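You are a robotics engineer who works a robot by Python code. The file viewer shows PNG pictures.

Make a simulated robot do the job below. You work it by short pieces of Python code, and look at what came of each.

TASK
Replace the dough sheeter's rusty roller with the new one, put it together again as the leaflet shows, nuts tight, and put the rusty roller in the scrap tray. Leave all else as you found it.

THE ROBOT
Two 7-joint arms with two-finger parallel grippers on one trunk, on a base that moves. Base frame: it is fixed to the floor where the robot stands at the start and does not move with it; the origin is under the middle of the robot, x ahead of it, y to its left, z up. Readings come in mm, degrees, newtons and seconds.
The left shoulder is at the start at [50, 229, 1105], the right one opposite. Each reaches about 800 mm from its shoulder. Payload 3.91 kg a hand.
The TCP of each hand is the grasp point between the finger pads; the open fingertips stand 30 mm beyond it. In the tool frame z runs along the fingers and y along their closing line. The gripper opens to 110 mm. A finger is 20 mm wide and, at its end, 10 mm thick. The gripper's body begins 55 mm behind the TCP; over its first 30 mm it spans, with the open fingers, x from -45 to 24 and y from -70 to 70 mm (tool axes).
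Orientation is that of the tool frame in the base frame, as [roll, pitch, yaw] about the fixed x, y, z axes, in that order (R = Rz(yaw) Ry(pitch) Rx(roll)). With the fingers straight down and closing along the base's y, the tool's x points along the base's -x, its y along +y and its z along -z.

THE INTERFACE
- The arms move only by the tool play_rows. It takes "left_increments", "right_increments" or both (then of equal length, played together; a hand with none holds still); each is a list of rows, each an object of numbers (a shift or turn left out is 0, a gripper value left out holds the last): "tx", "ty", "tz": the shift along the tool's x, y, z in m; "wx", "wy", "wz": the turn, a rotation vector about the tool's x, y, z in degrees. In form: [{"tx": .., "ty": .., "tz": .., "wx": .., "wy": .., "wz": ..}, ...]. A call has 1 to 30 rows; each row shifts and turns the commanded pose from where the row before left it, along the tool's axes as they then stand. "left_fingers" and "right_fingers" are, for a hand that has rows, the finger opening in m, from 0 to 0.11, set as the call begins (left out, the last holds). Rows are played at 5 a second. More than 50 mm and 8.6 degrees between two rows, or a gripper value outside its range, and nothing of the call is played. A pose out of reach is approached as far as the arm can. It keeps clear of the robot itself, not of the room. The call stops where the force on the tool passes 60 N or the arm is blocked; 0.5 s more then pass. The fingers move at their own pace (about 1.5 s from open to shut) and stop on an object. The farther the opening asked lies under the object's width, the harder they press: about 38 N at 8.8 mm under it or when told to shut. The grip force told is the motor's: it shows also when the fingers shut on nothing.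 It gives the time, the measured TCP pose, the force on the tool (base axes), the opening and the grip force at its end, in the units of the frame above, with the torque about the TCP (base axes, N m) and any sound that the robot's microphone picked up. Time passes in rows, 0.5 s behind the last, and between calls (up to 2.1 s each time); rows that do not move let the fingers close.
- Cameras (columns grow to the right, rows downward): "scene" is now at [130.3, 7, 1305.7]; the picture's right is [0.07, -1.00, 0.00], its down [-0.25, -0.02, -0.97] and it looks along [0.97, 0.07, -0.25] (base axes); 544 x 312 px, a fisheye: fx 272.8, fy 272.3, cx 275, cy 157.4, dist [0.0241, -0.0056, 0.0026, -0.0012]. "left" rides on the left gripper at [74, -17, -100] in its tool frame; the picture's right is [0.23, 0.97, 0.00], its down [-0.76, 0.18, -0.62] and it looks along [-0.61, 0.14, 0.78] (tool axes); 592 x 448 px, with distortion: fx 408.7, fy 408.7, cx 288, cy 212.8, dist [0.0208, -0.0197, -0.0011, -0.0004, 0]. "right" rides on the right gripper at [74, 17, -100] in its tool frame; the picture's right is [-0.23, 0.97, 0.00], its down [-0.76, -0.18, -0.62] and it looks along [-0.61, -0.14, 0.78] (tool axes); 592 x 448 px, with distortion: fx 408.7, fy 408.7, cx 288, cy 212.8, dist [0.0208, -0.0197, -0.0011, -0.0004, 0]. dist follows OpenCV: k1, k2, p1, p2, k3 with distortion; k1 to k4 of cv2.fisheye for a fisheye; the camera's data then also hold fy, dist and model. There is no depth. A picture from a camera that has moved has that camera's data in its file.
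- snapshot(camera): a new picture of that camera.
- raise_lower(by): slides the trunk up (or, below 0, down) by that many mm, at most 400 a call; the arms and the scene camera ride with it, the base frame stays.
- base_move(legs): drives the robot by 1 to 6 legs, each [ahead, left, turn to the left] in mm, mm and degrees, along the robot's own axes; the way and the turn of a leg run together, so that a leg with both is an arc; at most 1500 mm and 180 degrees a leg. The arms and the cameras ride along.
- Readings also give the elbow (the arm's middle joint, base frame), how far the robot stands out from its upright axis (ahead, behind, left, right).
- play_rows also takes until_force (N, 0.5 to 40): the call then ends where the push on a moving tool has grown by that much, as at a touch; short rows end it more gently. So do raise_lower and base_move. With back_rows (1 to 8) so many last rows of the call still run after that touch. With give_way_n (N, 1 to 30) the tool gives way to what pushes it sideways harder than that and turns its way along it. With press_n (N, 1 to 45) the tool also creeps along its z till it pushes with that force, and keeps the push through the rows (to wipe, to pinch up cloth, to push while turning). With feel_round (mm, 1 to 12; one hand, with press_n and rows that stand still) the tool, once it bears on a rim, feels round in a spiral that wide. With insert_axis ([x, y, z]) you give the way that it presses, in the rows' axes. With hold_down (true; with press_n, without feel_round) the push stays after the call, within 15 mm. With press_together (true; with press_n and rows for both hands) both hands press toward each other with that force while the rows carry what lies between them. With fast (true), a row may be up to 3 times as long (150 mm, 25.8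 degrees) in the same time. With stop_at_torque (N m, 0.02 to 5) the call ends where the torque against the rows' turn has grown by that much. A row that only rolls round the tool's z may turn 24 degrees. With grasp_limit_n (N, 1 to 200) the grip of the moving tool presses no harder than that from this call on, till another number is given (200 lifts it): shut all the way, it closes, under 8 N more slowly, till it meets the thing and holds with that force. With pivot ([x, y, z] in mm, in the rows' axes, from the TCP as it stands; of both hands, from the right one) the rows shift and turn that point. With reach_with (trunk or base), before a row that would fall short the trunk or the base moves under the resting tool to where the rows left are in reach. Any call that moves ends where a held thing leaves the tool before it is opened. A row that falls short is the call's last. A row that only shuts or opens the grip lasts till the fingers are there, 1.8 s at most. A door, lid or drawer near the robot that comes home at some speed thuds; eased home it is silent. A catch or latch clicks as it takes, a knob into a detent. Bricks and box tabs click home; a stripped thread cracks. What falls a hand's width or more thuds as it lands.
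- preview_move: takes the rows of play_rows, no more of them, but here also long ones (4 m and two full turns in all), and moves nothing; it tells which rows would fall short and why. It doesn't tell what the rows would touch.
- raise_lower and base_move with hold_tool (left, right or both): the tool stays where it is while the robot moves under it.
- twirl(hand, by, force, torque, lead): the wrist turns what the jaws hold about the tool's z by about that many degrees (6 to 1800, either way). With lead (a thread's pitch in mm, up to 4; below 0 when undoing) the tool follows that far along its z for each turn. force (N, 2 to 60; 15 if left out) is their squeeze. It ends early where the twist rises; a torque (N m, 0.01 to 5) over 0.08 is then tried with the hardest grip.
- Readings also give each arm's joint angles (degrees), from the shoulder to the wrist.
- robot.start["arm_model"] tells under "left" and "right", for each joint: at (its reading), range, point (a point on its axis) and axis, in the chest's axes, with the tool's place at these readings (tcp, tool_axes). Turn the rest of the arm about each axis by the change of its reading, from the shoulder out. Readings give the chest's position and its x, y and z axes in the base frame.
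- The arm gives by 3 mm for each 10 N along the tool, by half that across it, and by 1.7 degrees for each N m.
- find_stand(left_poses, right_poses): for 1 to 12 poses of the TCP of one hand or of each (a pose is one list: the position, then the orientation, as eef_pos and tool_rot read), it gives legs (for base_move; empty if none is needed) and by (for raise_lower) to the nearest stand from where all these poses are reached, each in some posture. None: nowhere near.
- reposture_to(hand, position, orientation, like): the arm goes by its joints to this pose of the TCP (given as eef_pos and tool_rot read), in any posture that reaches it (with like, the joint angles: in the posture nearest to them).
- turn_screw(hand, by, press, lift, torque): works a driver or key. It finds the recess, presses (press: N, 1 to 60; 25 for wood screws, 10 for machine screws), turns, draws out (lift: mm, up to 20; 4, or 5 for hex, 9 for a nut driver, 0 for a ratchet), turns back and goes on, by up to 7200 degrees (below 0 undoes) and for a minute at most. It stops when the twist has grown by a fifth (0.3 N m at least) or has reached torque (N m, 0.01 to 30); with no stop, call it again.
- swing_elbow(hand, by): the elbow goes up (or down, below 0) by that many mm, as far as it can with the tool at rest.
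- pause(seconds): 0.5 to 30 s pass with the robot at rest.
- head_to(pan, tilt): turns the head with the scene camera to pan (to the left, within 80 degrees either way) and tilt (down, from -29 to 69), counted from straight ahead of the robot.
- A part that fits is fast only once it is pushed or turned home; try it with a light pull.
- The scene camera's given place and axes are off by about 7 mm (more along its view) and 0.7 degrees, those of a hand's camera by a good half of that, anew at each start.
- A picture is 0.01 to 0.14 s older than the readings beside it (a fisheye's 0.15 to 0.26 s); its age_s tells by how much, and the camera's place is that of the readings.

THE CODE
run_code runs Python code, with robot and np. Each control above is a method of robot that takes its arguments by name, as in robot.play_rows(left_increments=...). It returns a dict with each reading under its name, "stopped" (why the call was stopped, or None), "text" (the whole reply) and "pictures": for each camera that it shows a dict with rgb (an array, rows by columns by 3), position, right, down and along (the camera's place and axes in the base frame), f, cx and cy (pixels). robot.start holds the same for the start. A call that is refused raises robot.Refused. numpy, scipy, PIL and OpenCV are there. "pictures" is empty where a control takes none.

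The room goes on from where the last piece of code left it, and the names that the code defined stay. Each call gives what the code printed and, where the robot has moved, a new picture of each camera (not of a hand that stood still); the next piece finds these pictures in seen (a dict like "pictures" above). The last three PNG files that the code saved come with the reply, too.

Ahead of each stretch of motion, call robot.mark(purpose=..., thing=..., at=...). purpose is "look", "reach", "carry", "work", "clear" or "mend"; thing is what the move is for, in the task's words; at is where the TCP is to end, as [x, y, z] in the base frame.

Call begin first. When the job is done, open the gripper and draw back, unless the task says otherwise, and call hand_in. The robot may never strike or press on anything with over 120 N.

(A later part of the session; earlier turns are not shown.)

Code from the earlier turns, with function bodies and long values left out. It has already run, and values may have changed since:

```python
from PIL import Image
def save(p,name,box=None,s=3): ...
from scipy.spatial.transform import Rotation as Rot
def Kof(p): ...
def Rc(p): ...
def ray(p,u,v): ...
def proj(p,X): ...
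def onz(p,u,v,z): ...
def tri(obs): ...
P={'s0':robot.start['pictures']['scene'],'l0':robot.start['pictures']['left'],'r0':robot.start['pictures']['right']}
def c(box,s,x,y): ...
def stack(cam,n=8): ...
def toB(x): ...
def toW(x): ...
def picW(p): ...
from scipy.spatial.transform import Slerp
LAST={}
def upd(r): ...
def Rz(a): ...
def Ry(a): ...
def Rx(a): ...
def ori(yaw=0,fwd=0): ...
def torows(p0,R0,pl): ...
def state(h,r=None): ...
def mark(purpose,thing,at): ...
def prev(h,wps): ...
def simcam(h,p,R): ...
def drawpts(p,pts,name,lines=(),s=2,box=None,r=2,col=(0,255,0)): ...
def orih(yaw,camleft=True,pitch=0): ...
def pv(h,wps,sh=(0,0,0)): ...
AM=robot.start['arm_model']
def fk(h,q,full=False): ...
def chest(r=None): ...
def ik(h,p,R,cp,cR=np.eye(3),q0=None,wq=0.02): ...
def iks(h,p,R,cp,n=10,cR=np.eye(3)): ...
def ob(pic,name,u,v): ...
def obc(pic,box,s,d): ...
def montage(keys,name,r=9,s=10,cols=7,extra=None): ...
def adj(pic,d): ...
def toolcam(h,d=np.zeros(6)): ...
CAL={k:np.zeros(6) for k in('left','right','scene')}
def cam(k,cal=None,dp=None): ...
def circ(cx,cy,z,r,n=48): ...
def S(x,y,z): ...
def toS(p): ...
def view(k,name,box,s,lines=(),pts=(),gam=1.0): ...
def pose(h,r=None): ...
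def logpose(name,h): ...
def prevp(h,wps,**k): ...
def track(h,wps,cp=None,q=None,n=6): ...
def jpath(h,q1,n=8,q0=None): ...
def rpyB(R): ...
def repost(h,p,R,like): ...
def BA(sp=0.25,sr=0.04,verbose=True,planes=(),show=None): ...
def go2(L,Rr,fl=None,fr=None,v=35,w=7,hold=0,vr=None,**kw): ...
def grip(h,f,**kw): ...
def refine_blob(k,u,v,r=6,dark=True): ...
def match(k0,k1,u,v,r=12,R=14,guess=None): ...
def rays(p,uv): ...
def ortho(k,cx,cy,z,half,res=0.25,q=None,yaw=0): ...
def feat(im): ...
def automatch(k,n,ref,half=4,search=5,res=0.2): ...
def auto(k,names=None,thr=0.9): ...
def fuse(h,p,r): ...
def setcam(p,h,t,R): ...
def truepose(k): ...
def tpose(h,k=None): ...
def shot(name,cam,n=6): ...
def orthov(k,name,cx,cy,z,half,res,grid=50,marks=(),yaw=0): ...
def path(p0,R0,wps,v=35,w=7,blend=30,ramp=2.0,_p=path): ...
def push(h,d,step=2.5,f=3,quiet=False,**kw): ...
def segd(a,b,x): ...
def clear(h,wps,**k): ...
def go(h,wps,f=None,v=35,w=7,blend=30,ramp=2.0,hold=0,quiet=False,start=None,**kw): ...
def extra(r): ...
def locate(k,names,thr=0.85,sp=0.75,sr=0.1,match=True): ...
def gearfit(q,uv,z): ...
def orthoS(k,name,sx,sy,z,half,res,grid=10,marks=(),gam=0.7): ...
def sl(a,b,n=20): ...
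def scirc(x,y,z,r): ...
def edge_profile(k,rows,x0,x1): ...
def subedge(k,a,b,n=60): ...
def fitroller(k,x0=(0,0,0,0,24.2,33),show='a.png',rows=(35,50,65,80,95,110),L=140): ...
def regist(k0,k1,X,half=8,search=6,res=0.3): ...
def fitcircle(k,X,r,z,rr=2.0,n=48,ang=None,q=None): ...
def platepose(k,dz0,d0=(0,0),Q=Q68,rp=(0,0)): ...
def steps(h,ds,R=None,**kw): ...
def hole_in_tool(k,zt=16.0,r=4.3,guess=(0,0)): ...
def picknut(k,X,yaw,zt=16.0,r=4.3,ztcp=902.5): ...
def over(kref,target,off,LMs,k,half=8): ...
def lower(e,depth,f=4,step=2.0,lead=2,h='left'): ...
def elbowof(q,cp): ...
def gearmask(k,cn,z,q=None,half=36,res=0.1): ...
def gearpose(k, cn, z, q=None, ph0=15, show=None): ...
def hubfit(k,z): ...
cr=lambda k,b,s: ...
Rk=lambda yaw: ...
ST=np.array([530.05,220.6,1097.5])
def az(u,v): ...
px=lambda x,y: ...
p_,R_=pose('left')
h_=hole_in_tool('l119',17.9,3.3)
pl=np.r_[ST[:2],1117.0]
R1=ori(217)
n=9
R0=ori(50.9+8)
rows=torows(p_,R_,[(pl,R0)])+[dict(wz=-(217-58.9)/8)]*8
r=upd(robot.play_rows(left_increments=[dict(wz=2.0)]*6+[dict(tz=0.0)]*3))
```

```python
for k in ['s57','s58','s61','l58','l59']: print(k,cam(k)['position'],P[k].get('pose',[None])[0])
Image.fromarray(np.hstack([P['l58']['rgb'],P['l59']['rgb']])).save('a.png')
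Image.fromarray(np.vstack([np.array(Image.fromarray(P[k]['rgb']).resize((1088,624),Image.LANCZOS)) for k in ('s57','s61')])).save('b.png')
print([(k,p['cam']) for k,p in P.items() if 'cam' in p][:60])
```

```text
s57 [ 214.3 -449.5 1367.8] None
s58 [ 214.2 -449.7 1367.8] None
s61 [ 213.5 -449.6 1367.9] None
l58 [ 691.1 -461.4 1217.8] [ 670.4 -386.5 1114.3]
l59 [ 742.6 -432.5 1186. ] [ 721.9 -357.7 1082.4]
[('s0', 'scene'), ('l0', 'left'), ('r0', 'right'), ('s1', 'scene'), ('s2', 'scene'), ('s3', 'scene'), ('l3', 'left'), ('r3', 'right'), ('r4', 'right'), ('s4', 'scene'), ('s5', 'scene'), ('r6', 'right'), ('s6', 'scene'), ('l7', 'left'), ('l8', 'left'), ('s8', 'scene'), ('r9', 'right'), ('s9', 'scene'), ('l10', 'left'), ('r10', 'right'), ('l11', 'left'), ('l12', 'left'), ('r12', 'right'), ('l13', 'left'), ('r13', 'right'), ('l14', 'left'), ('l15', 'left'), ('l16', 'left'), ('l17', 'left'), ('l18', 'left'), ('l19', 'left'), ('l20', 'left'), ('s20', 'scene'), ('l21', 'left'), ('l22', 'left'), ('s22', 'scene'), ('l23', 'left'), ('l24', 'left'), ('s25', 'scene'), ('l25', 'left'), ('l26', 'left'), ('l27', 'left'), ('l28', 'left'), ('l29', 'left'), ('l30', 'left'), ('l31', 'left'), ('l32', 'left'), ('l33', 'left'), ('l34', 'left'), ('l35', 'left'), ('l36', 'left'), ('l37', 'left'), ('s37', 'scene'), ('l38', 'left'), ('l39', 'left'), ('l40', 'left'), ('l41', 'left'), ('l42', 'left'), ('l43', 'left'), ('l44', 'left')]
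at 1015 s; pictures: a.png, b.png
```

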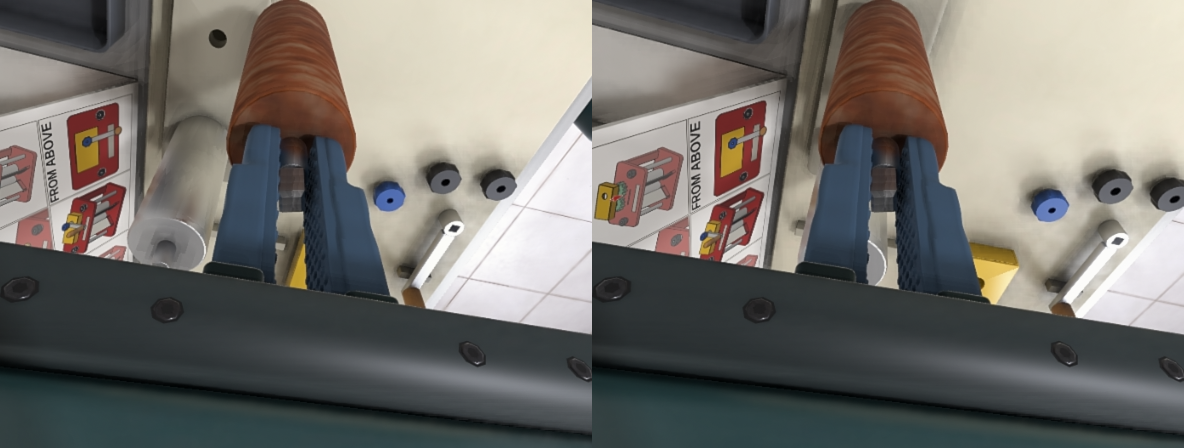

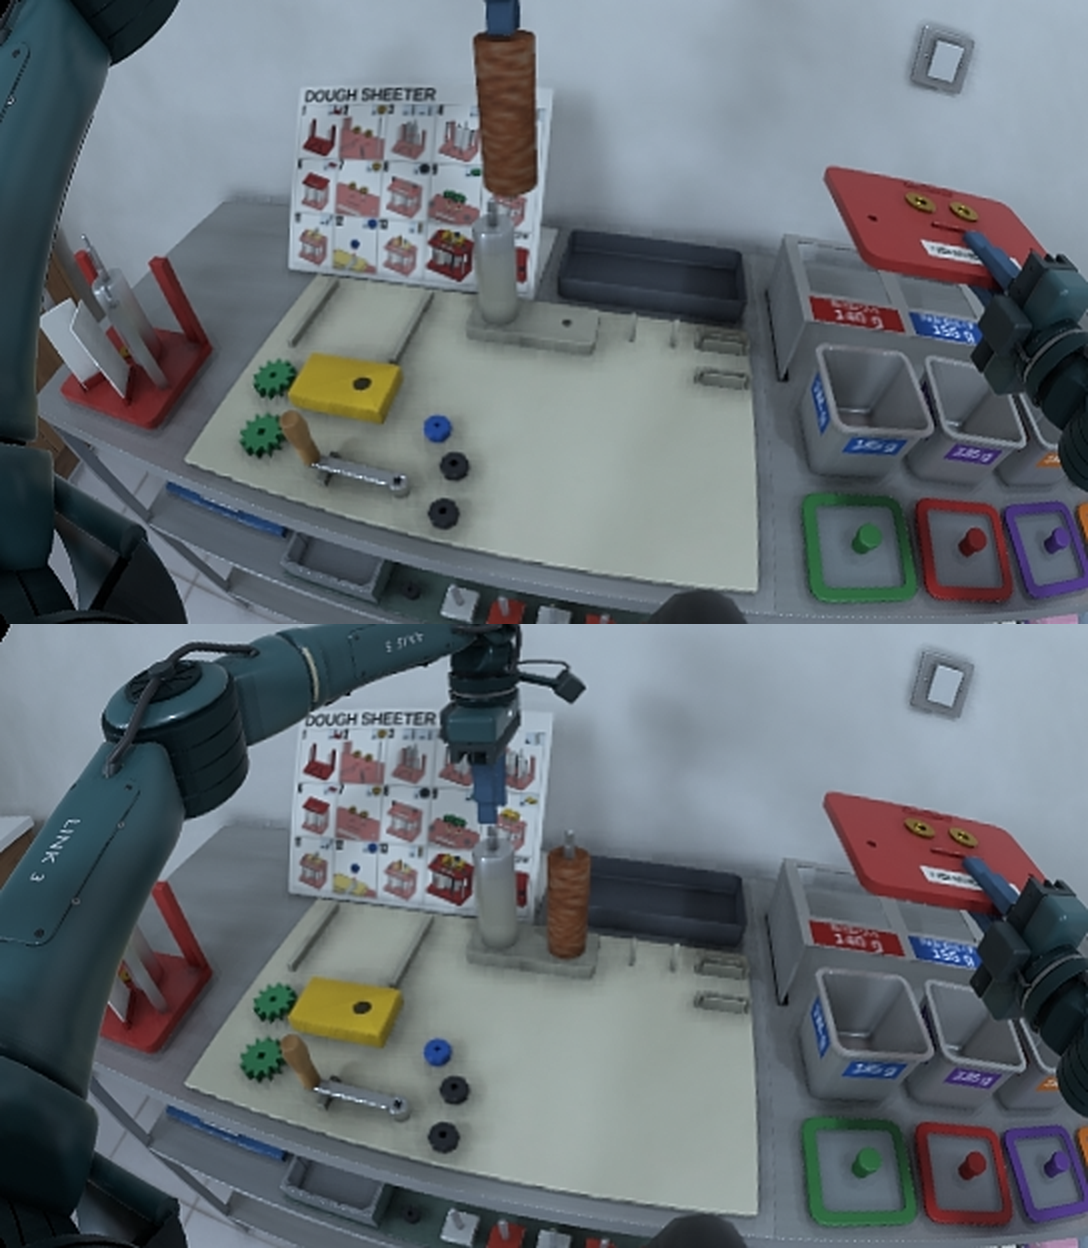

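```python
shot('s122','scene',n=10)
def zz(k,b,s,g=0.6):
    return (255*(cr(k,b,s)/255)**g).astype(np.uint8)
Image.fromarray(zz('s57',(270,100,390,175),10)).save('a.png')
Image.fromarray(zz('s122',(370,105,490,180),10)).save('b.png')
Image.fromarray(np.hstack([zz('l58',(0,0,160,110),4),zz('l59',(0,0,160,110),4)])).save('c.png')
print(cam('s122')['position'])
```

```text
[ 163.2 -130.9 1371.4]
at 1015 s; pictures: a.png, b.png, c.png
```

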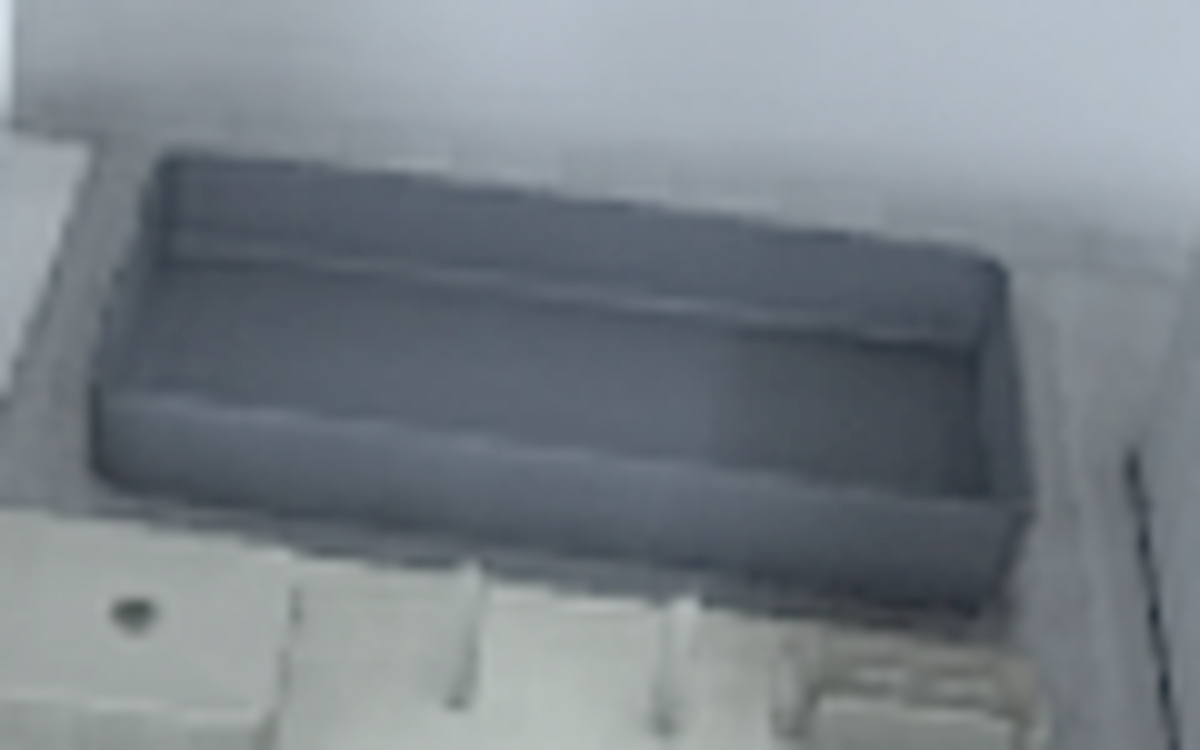

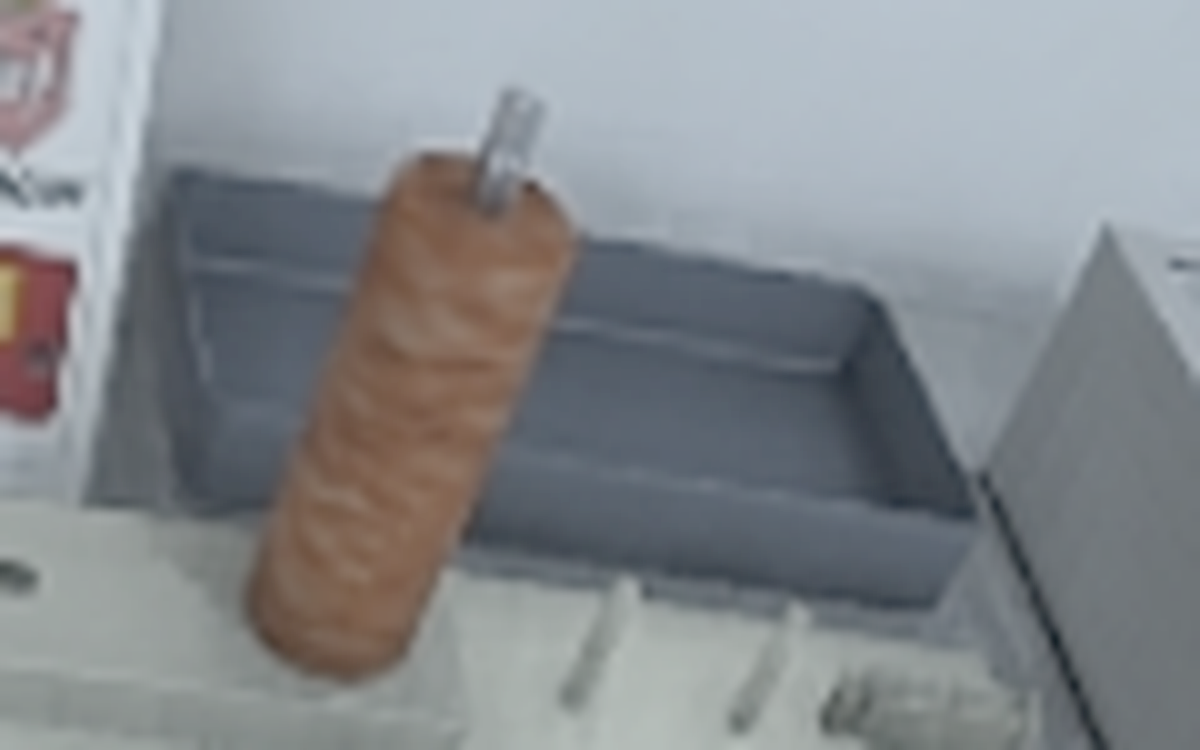

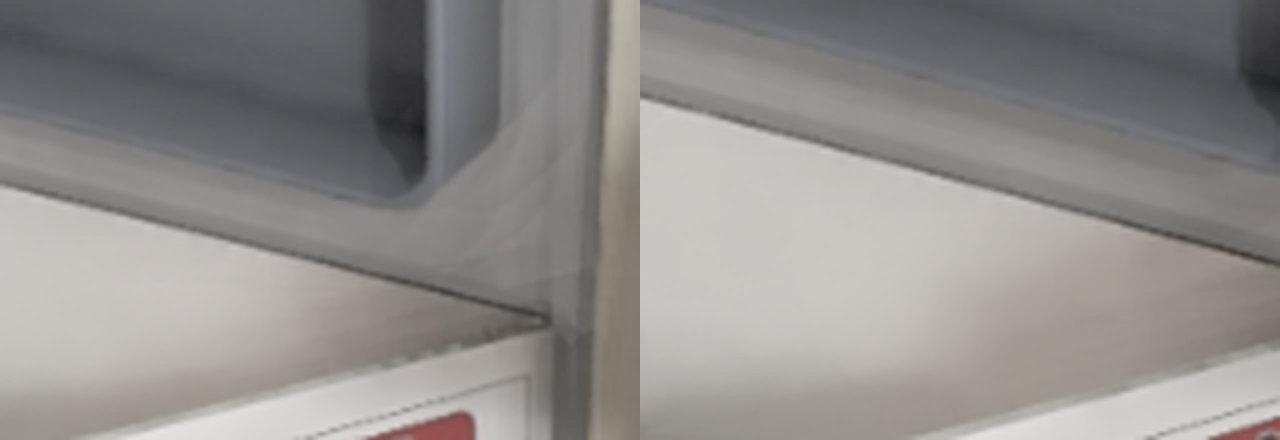

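```python
A=lambda x,y:(270+(x+.5)/10-.5,100+(y+.5)/10-.5);B=lambda x,y:(370+(x+.5)/10-.5,105+(y+.5)/10-.5)
qa,qb=cam('s57'),cam('s122')
def tri2(qs,us):
    M=np.zeros((3,3));b=np.zeros(3)
    for q,u in zip(qs,us):
        C=q['position'];d=onz(q,*u,800)-C;d/=np.linalg.norm(d);Q=np.eye(3)-np.outer(d,d);M+=Q;b+=Q@C
    X=np.linalg.solve(M,b);return X,[np.round(proj(q,X)[0]-u,1) for q,u in zip(qs,us)]
for n,a,b in [('BL',(160,148),(165,168)),('BR',(1003,255),(872,285)),('FR',(1035,505),(985,522)),('FL',(88,390),(180,400)),('FRb',(998,618),(945,615)),('FLb',(88,478),(182,505)),('pin1',(472,565),(628,578)),('pin2',(690,595),(797,603)),('pin1b',(458,700),(572,700)),('floorBR',(975,355),(848,375))]:
    print(n,tri2([qa,qb],[A(*a),B(*b)]))
for z in (900,905,910,915):
    print(z,[onz(qa,*A(*a),z)[:2] for a in [(160,148),(1003,255),(1035,505),(88,390)]], onz(cam('l58'),108,53,z)[:2])
print([onz(qa,*A(*a),866)[:2] for a in [(88,478),(998,618)]],onz(cam('l58'),124.5,20,866))
```

```text
BL (array([ 927.2, -340.6,  899.3]), [array([-0. ,  0.3]), array([ 0. , -0.3])])
BR (array([ 930.9, -607.2,  898.1]), [array([ 0., -0.]), array([-0.,  0.])])
FR (array([ 804.6, -606.5,  900. ]), [array([-0. ,  0.2]), array([ 0. , -0.2])])
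FL (array([ 823.1, -337.5,  882.7]), [array([-0. ,  0.1]), array([ 0. , -0.1])])
FRb (array([ 792.7, -602.2,  869.2]), [array([ 0. , -0.1]), array([-0. ,  0.1])])
FLb (array([ 802.4, -341.4,  863.2]), [array([-0.1,  1.2]), array([ 0.1, -1.2])])
pin1 (array([ 732.1, -452.8,  914.3]), [array([-0. ,  0.3]), array([ 0. , -0.3])])
pin2 (array([ 733.1, -508.3,  913.5]), [array([-0. ,  0.2]), array([ 0. , -0.1])])
pin1b (array([ 732.2, -454. ,  866.8]), [array([-0. ,  0.3]), array([ 0. , -0.3])])
floorBR (array([ 912. , -602.3,  872.1]), [array([ 0., -0.]), array([-0.,  0.])])
900 [array([ 928.1, -340.5]), array([ 927.9, -606.6]), array([ 805.7, -606.6]), array([ 802.1, -341.4])] [ 797.4 -332.6]
905 [array([ 920.4, -341.6]), array([ 920.2, -604.9]), array([ 799.4, -604.9]), array([ 795.8, -342.5])] [ 795.8 -334.6]
910 [array([ 912.8, -342.8]), array([ 912.6, -603.2]), array([ 793.1, -603.2]), array([ 789.5, -343.7])] [ 794.1 -336.6]
915 [array([ 905.2, -344. ]), array([ 905. , -601.5]), array([ 786.8, -601.5]), array([ 783.2, -344.8])] [ 792.4 -338.6]
[array([ 804.5, -341.1]), array([ 795.7, -603.1])] [ 795.9 -348.6  866. ]
at 1015 s; pictures: none, as the robot has not moved
```

```python
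print(AM['right']['range'] if 'range' in AM['right'] else AM['right'].keys())
def frame(z,x):
    z=np.array(z,float);z/=np.linalg.norm(z);x=np.array(x,float);x-=z*(x@z);x/=np.linalg.norm(x);return np.c_[x,np.cross(z,x),z]
RU=np.array([721.2,-359.6,958.]);TR=np.array([842.,-475,894.])
for cp in (np.array([90,-215,1212.]),np.array([90,-215,1130.]),np.array([90,-149,1212.])):
    print('chest',cp)
    Rp=frame((1,0.1,0),(0,0,1));q,e,el,wr=ik('right',RU-16*Rp[:,2],Rp,cp,q0=[50,20,-80,90,-20,-40,-90],wq=0.02);print(' pick',q,e,el,wr)
    for pit in (55,62,70):
        for sx in (1,-1):
            a=np.radians(pit);Rl=frame((np.cos(a),0,-np.sin(a)),(0,sx,0))
            q2,e,el,wr=ik('right',TR-16*Rl[:,2],Rl,cp,q0=np.r_[q[:6],q[6]-sx*90],wq=0.02);print('  place',pit,sx,q2,round(e,1),el,wr)
```

```text
[[-66.0, 170.0], [-23.0, 147.0], [-147.0, 147.0], [2.0, 144.0], [-164.0, 164.0], [-115.0, 115.0], [-172.0, 172.0]]
chest [  90. -215. 1212.]
 pick [ 45.1  35.1 -74.4  90.4 -46.2 -49.2 -74.9] 0.010140554857537527 [ 331.3 -606.3 1028.8] [ 516.2 -380.1  958.1]
  place 55 1 [  92.5   18.4 -147.    53.5   48.9  -12.6 -172. ] 48.7 [ 438.  -531.8 1208.1] [ 670.2 -475.  1025.7]
  place 55 -1 [ 65.3  10.6 -35.8  26.   32.8 -51.4 -83.5] 0.1 [ 425.6 -489.4 1098.5] [ 723.8 -475.  1062.8]
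  place 62 1 [  93.2   18.9 -147.    55.1   50.1  -13.2 -172. ] 68.7 [ 437.3 -534.1 1211.6] [ 667.  -474.  1027.1]
  place 62 -1 [ 73.3   4.2 -20.4   8.   21.8 -51.2 -91.7] 7.6 [ 442. -460. 1141.] [ 734.9 -474.4 1074.7]
  place 70 1 [  93.9   19.3 -147.    56.9   51.6  -14.  -172. ] 91.6 [ 436.7 -536.  1215.2] [ 663.6 -472.1 1028.5]
  place 70 -1 [ 74.4   4.1 -20.4   7.7  21.3 -56.2 -91.4] 24.5 [ 443.4 -459.  1146.8] [ 737.2 -473.1 1084.5]
chest [  90. -215. 1130.]
 pick [ 51.   38.8 -71.1 101.1 -31.4 -51.9 -88.2] 0.003335620528008092 [ 341.  -623.7  975.7] [ 516.2 -380.1  958. ]
  place 55 1 [ 103.6   21.8 -147.    64.1   50.   -16.9 -172. ] 57.6 [ 427.8 -548.9 1182.1] [ 664.9 -472.1 1014. ]
  place 55 -1 [ 69.4  16.3 -42.5  38.9  38.3 -63.1 -77.8] 0.0 [ 427.3 -518.1 1037.9] [ 723.8 -475.  1062.7]
  place 62 1 [ 104.    21.9 -147.    65.1   51.6  -17.6 -172. ] 77.6 [ 427.2 -549.5 1184.1] [ 662.4 -470.  1014.6]
  place 62 -1 [ 77.    7.8 -31.   18.8  30.8 -65.  -87.7] 0.1 [ 444.5 -475.6 1077.1] [ 745.1 -475.  1075.9]
  place 70 1 [ 104.4   21.9 -147.    66.3   53.8  -18.5 -172. ] 100.5 [ 426.7 -549.6 1186.3] [ 659.7 -466.8 1015.3]
  place 70 -1 [ 82.2   4.4 -24.5   7.8  25.1 -65.6 -91.2] 15.9 [ 449.4 -459.5 1105.9] [ 748.8 -473.8 1083.9]
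chest [  90. -149. 1212.]
 pick [ 43.5  43.8 -72.2  91.6 -49.3 -43.3 -68.4] 0.014433330789460658 [ 307.7 -578.7 1044.3] [ 516.2 -380.1  958.1]
  place 55 1 [  91.1   24.4 -147.    50.5   43.6   -6.6 -172. ] 51.9 [ 427.1 -496.2 1200.6] [ 667.5 -473.1 1021.7]
  place 55 -1 [ 68.8  12.  -22.7  14.9  30.3 -47.8 -98.1] 0.3 [ 430.9 -435.2 1119. ] [ 723.5 -474.9 1062.7]
  place 62 1 [  91.7   24.9 -147.    52.2   44.1   -7.3 -172. ] 72.2 [ 426.2 -498.6 1203.7] [ 664.4 -471.7 1022.3]
  place 62 -1 [ 73.    9.9 -15.9   7.8  22.8 -50.3 -99.5] 12.9 [ 438.7 -425.9 1141. ] [ 728.1 -471.7 1073.9]
  place 70 1 [  92.3   25.3 -147.    53.9   45.    -8.2 -172. ] 95.4 [ 425.4 -500.6 1206.7] [ 661.1 -469.5 1022.7]
  place 70 -1 [ 74.1   9.6 -16.8   7.6  21.6 -55.4 -98.2] 29.3 [ 440.2 -423.9 1146.6] [ 730.9 -468.1 1084. ]
at 1015 s; pictures: none, as the robot has not moved
```

```python
pl,Rl=pose('left');pr,Rr=pose('right')
cp0=chest()[0];SH=np.array([89,-215,1130.])-cp0;print(SH)
Rp=frame((np.cos(np.radians(8)),np.sin(np.radians(8)),0),(0,0,1));GP=np.array([721.2,-359.6,960.])-20*Rp[:,2];PRE=GP-85*Rp[:,2]
WL=[(pl+[0,0,70],Rl),(np.array([500,330,1225.]),Rl),(np.array([440,450,1240.]),ori(30,0)@np.eye(3) if False else Ry(-20)@Rl)]
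print('left');clear('left',WL);prevp('left',WL)
for sg in (True,False):
    WR=[(pr-80*Rr[:,2],Rr),(np.array([410,10,1105.]),Rr),(np.array([520,-170,1080.]),orih(32,sg)),(PRE-SH,Rp)]
    print('right',sg,PRE-SH);clear('right',WR,w=8.4);prevp('right',WR,w=8.4)
# finger outline
tr=toolcam('right',CAL['right'])
def onx(q,u,v,x):
    C=q['position'];d=onz(q,u,v,50)-C;return C+d*(x-C[0])/d[0]
for u,v in [(343,121),(372,121),(384,156),(401,157),(420,212),(443,262),(455,268)]: print((u,v),onx(tr,u,v,10))
```

```text
[ 42.7 -64.7 -87.1]
left
clear {'stud': 228, 'nutR': 272, 'plateFR': 290, 'plateBR': 313, 'nutL': 250, 'grip': 160} err 0.0 [ 148.7   83.9 -115.9   75.8  -89.3  103.1 -111.6]
12 every row is in reach
right True [ 574.5 -309.5 1047.1]
clear {'stud': 303, 'nutR': 230, 'plateFR': 171, 'plateBR': 299, 'nutL': 369, 'grip': 233} err 0.0 [  0.3 -11.   -1.9 120.2  11.  -32.5 159.6]
31 right hand would fall short: row 30 (row 30: the arm would meet the robot's body; short by 5.0 mm and 3.0 degrees; another posture of the arm reaches the last pose; with reach_with the robot looks for a place from which the rows are in reach)
right False [ 574.5 -309.5 1047.1]
clear {'stud': 303, 'nutR': 230, 'plateFR': 171, 'plateBR': 299, 'nutL': 369, 'grip': 233} err 0.0 [  96.2   40.7 -133.8  120.2  -26.7  -78.4  -52.8]
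31 every row is in reach
(343, 121) [10.  24.2 28.7]
(372, 121) [10.  33.4 24.4]
(384, 156) [10.  33.2  1.7]
(401, 157) [10.  37.5 -0.5]
(420, 212) [ 10.   36.6 -25.3]
(443, 262) [ 10.   37.  -41.9]
(455, 268) [ 10.   38.7 -43.9]
at 1015 s; pictures: scene
```

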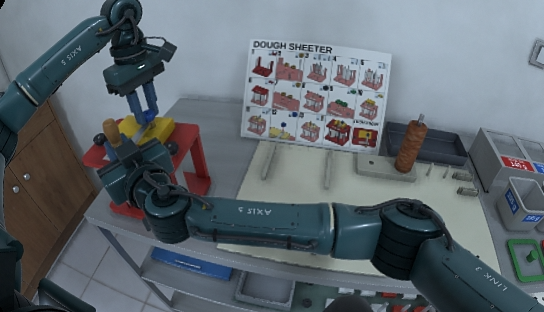

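```python
WL=[(pl+[0,0,70],Rl),(np.array([505,330,1215.]),Rl),(np.array([420,480,1225.]),Ry(-20)@Rl)]
WR=[(pr-80*Rr[:,2],Rr),(np.array([410,10,1105.]),Rr),(np.array([520,-170,1080.]),orih(32,False)),(PRE-SH,Rp)]
if prevp('left',WL,v=25,w=8.4):
    mark('clear','blue nut and crank',WL[-1][0])
    r=upd(robot.play_rows(left_increments=[dict(tz=0.0)],right_increments=[dict(tz=0.0)],left_fingers=0.046,right_fingers=0.046));print(state('left'));print(state('right'))
    shot('r123','right');shot('l123','left')
    Image.fromarray(np.hstack([P['l123']['rgb'],P['r123']['rgb']])).save('a.png')
```

```text
17 every row is in reach
left p=[ 530.5  221.3 1116. ] rpy=[ 0.   0.1 75.9] F=[ 0.4 -0.3  0.3] T=[-0.02 -0.04 -0.02] open=45.9 grip=0.0 J=[ 88.1  60.2 -71.1  88.5 -91.3 107.2 -76. ] t=1016.5
right p=[ 421.2  209.1 1098.9] rpy=[-58.7 -89.8 117. ] F=[ 0.4 -0.5  0.6] T=[0.02 0.02 0.  ] open=46.4 grip=0.0 J=[ 63.5 -20.5 -91.   79.  -21.8 -40.6  84.4] t=1016.5
at 1016 s; pictures: scene, right, left, a.png
```

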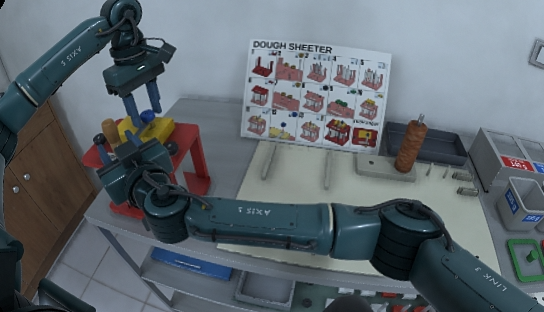

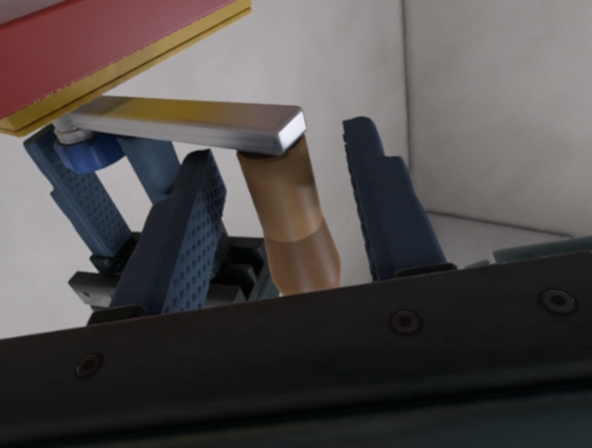

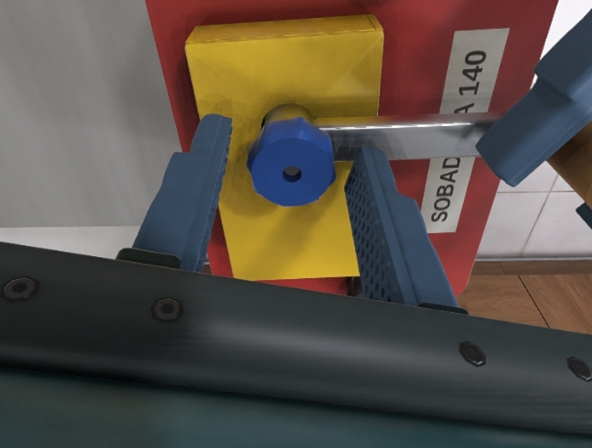

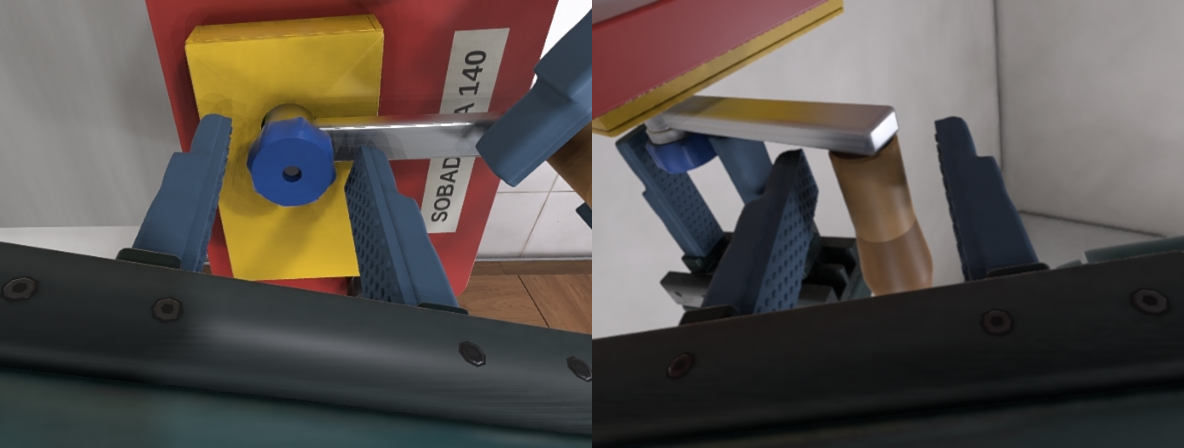

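```python
pl,Rl=pose('left');pr,Rr=pose('right')
WL=[(pl+[0,0,70],Rl),(np.array([505,330,1215.]),Rl),(np.array([420,480,1225.]),Ry(-20)@Rl)]
WR=[(pr-80*Rr[:,2],Rr),(np.array([410,10,1105.]),Rr),(np.array([520,-170,1080.]),orih(32,False)),(PRE-SH,Rp)]
mark('clear','blue nut and crank',PRE-SH)
a={}
for h,wps,vv in(('left',WL,25),('right',WR,35)):
    p0,R0=pose(h);a[h]=torows(p0,R0,path(p0,R0,wps,vv,8.5,30,1.6))
print(len(a['left']),len(a['right']))
n=len(a['right']);a['left']+= [dict(tz=0.0)]*(n-len(a['left']))
for i in range(0,n,30):
    r=upd(robot.play_rows(left_increments=a['left'][i:i+30],right_increments=a['right'][i:i+30]))
    if r['stopped']: break
print(state('left'));print(state('right'),r['stopped'],extra(r));print(chest()[0])
shot('s124','scene',n=10);shot('r124','right')
Image.fromarray(zz('s124',(60,70,240,240),5,0.8)).save('a.png')
```

```text
16 30
left p=[ 418.4  479.6 1227.1] rpy=[-19.4  -4.8  76.7] F=[ 0.7 -0.2  0.4] T=[ 0.08 -0.01 -0.02] open=45.9 grip=0.1 J=[ 120.8   87.8  -83.9   74.   -94.4  106.4 -118.3] t=1022.8
right p=[ 573.6 -313.1 1045.7] rpy=[-51.7  89.9 136. ] F=[-0.1  0.3 -0.3] T=[0.05 0.04 0.01] open=46.4 grip=0.1 J=[  88.6   45.8 -124.1  120.5  -29.3  -74.7  -59.6] t=1022.8 None stops so far: 1
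[  46.  -149.3 1214.9]
at 1023 s; pictures: scene, right, left, a.png
```

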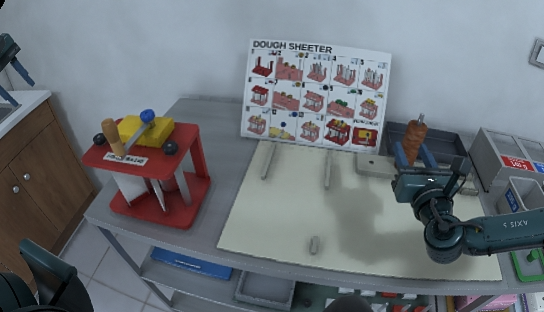

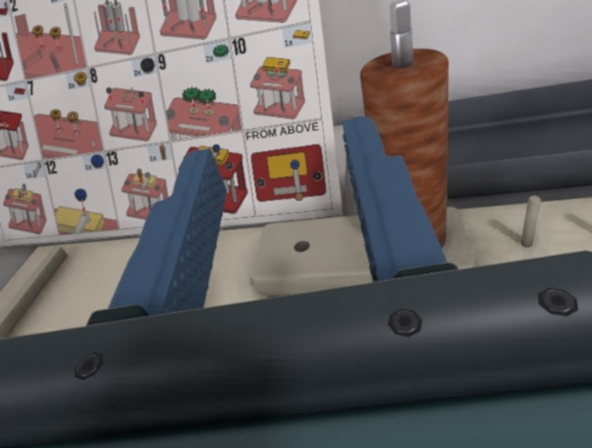

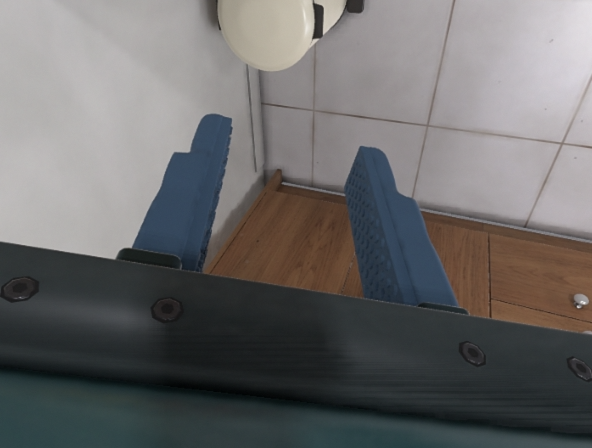

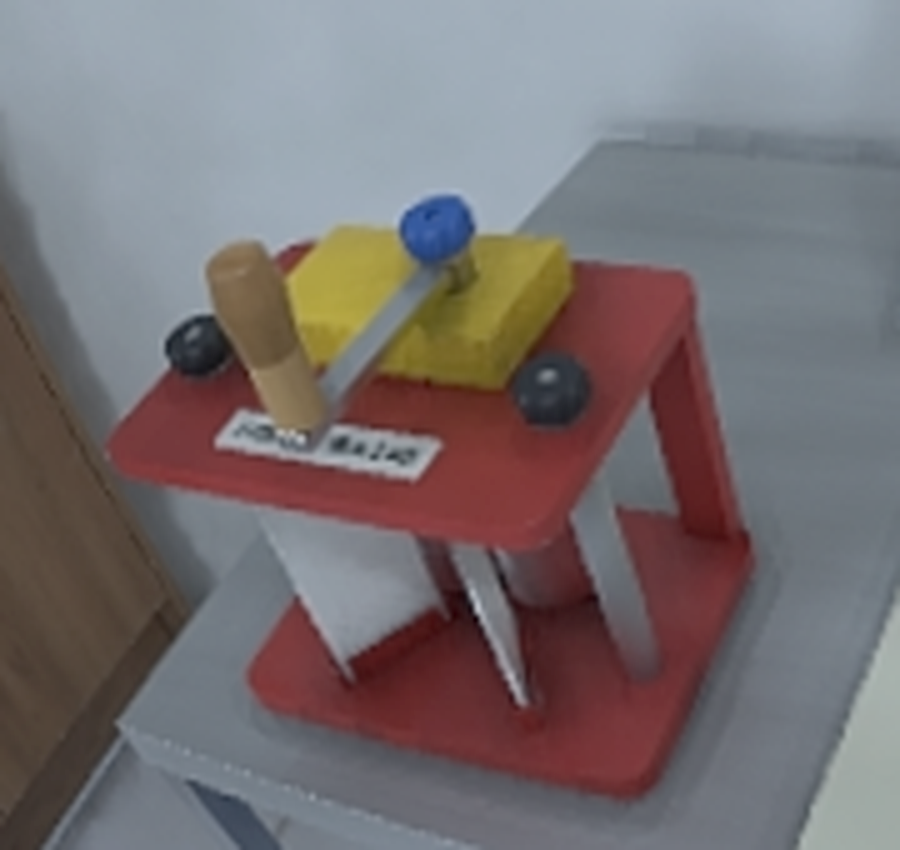

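```python
print(toW(np.array(LAST['right_elbow'])),toW(np.array(LAST['left_elbow'])))
mark('reach','rusty roller',GP)
cp,cR=chest();d=cR.T@(np.array([89,-215,0.])-cp*[1,1,0])
r=upd(robot.base_move(legs=[[float(d[0]),float(d[1]),0]]));print(r['stopped'],extra(r),chest()[0])
r=upd(robot.raise_lower(by=float(1130-chest()[0][2])));print(r['stopped'],extra(r),chest()[0])
print(state('right'));print(state('left'))
shot('r125','right')
RUc=np.array([721.2,-359.6])
view('r125','a.png',(0,0,592,300),2,lines=[circ(*RUc,z,24.2) for z in (887,960,1027)]+[[(x,y,z) for x,y in[(795,-339),(916,-339),(916,-604),(795,-604),(795,-339)]] for z in (908,)]+[[(795,-339,866),(795,-604,866)]])
view('r124','b.png',(300,0,592,280),4,gam=0.7,lines=[circ(*RUc,z,24.2) for z in (887,960,1027)]+[[(x,y,z) for x,y in[(795,-339),(916,-339),(916,-470),(916,-604),(795,-604),(795,-470),(795,-339)]] for z in (908,)]+[[(795,-339,866),(795,-604,866)]])
```

```text
[ 322.4 -590.1 1199.2] [ 123.6  388.1 1233.2]
None stops so far: 1 [  87.7 -213.9 1217.3]
None stops so far: 1 [  88.1 -214.7 1130.2]
right p=[ 615.6 -376.6  959.4] rpy=[-136.    89.9   51.9] F=[-0.1 -0.8  0.4] T=[0.02 0.02 0.01] open=46.4 grip=0.1 J=[  88.6   45.8 -124.1  120.5  -29.4  -74.7  -59.6] t=1026.0
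left p=[ 459.8  413.8 1140.8] rpy=[-19.5  -4.9  76.7] F=[-0.4  0.5 -0.5] T=[ 0.01 -0.    0.01] open=45.9 grip=0.1 J=[ 121.1   87.8  -84.1   74.1  -94.4  106.4 -118.3] t=1026.0
at 1026 s; pictures: scene, right, left, a.png, b.png
```

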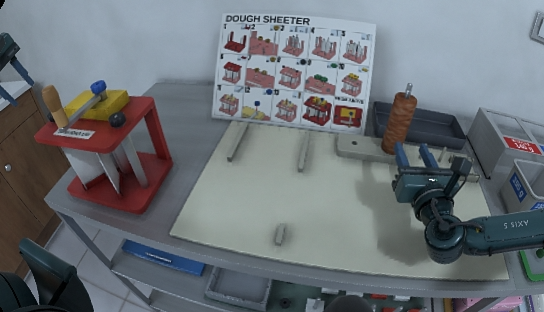

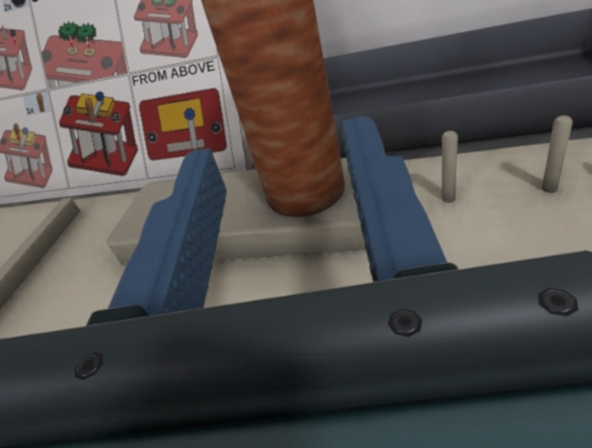

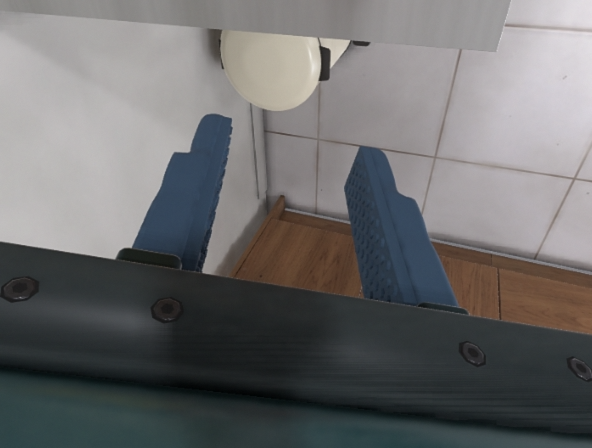

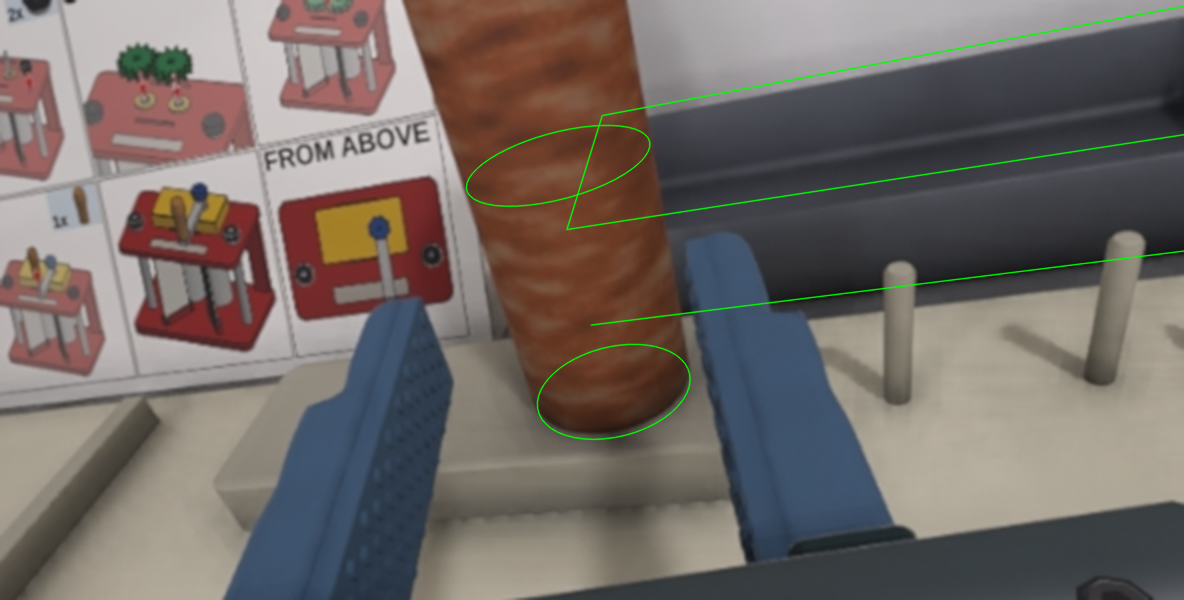

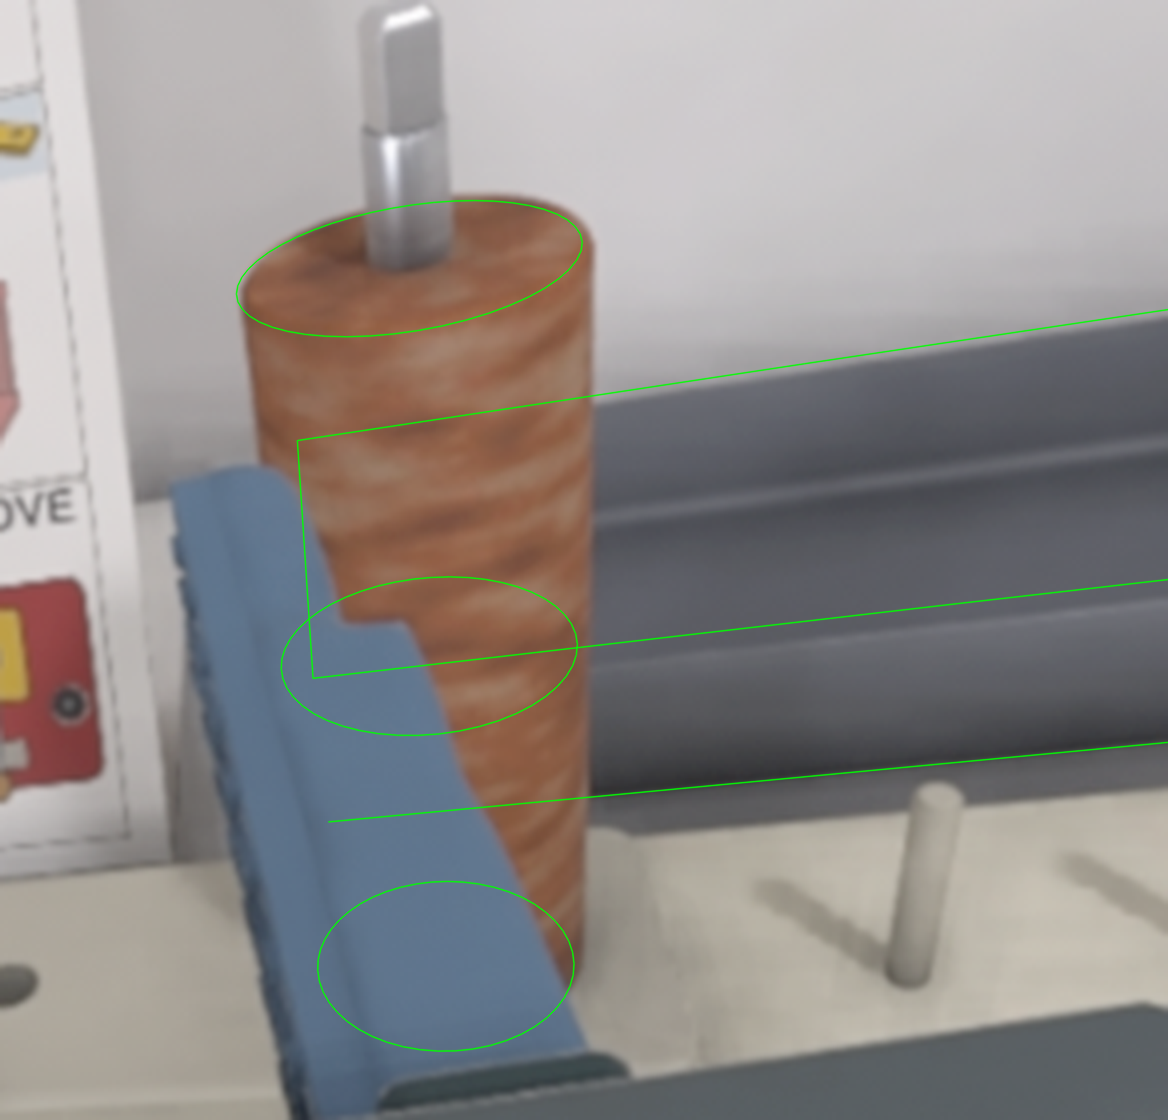

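```python
def linexz(obs):
    Am=[];b=[]
    for k,u,v in obs:
        q=cam(k);C=q['position'];d=onz(q,u,v,880)-C;n=np.array([d[2],-d[0]]);n/=np.linalg.norm(n);Am.append(n);b.append(n@C[[0,2]])
    return np.linalg.lstsq(np.array(Am),np.array(b),rcond=None)[0]
print('front rim',linexz([('r124',300+850/4,634/4),('r125',900/2,196/2),('l58',107,30)]))
print('back rim',linexz([('r124',300+850/4,366/4),('r125',900/2,71/2)]),[onz(cam('r124'),300+850/4,366/4,z) for z in(902,905)])
print('floor back edge',onz(cam('r124'),300+850/4,492/4,870))
RUc=np.array([721.4,-360.2]);GP=np.r_[RUc,959.]-20*Rp[:,2]
a_=np.radians(55);Rl=frame((np.cos(a_),0,-np.sin(a_)),(0,-1,0))
AX=np.array([860.,-460,899.]);TP=AX-20*Rl[:,2];print(GP,TP)
Rm=Slerp([0,1],Rot.from_matrix([Rp,Rl]))
WC=[(GP+[0,0,55],Rp),(np.array([725,-425,1045.]),Rm(0.55).as_matrix()),(np.array([800,-460,1015.]),Rl),(TP+[0,0,60],Rl),(TP+[0,0,22],Rl)]
track('right',[(GP,Rp)]+WC+[(TP,Rl)],n=3);prevp('right',[(GP,Rp)]+WC+[(TP,Rl)],w=8.4)
```

```text
front rim [798.1 900.1]
back rim [931.1 897.4] [array([ 921.7, -483.5,  902. ]), array([ 915.5, -481.6,  905. ])]
floor back edge [ 911.4 -484.1  870. ]
[ 701.6 -363.   959. ] [ 848.5 -460.   915.4]
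0 [ 649.7 -371.2  959.2] [  88.7   42.6 -122.6  113.3  -27.5  -70.5  -57.9] err 0.0 elbow [ 377.5 -641.  1113.9]
3 [ 702.  -364.1 1005.5] [  94.6   39.6 -119.5  105.9  -19.4  -62.   -59.7] err 0.0 elbow [ 388.  -627.9 1140.5]
6 [ 709.6 -384.2 1024.6] [  96.8   40.7 -113.1  106.8   -0.6  -64.   -56.7] err 0.0 elbow [ 384.3 -631.9 1151.4]
9 [ 717.9 -406.3 1035.6] [  98.3   41.5 -106.7  104.2   18.4  -65.1  -53.6] err 0.0 elbow [ 381.2 -634.8 1159.8]
12 [ 730.3 -427.2 1042.6] [  99.    41.4 -100.6   97.4   37.2  -65.2  -51.9] err 0.0 elbow [ 381.  -634.1 1165.1]
15 [ 762.5 -442.5 1030. ] [ 96.6  37.4 -95.1  81.9  54.1 -63.2 -52.8] err 0.0 elbow [ 394.8 -616.3 1158.1]
18 [ 796.  -457.5 1016. ] [ 93.4  30.9 -88.6  60.7  70.6 -63.5 -58.1] err 0.0 elbow [ 413.8 -585.8 1146.8]
21 [ 848.5 -460.   949.9] [ 86.6  15.  -85.3  27.3  76.5 -54.7 -74.9] err 0.0 elbow [ 442.3 -504.4 1113.5]
22 [ 848.5 -460.   915.4] [ 83.4  13.6 -85.3  24.5  76.5 -51.2 -76. ] err 0.0 elbow [ 442.3 -496.9 1096.7]
23 every row is in reach
at 1026 s; pictures: scene
```

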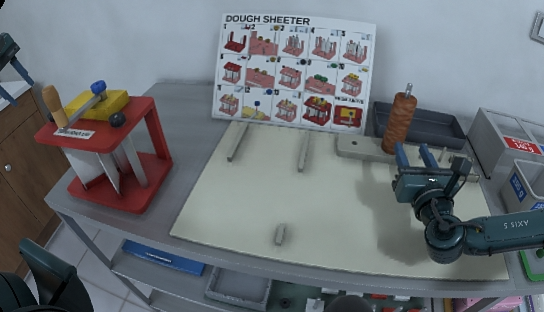

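```python
mark('reach','rusty roller',GP)
go('right',[(GP-55*Rp[:,2],Rp),(GP,Rp)],f=72,v=16,start=P['r125']['pose'])
shot('r126','right');p_,R_=P['r126']['pose'];print(R_.T@(np.r_[RUc,959]-p_))
view('r126','a.png',(150,0,450,300),3,lines=[circ(*RUc,z,24.2) for z in (930,959,990)])
```

```text
right p=[ 700.9 -364.2  957.8] rpy=[-117.7   89.9   70.1] F=[ 0.3  0.4 -0.2] T=[-0.01 -0.    0.  ] open=72.4 grip=0.0 J=[  87.8   37.4 -120.2  101.5  -25.8  -63.7  -55.5] t=1028.0 | stop: None | stops so far: 1
[ 1.2 -1.1 20.8]
at 1028 s; pictures: scene, right, a.png
```

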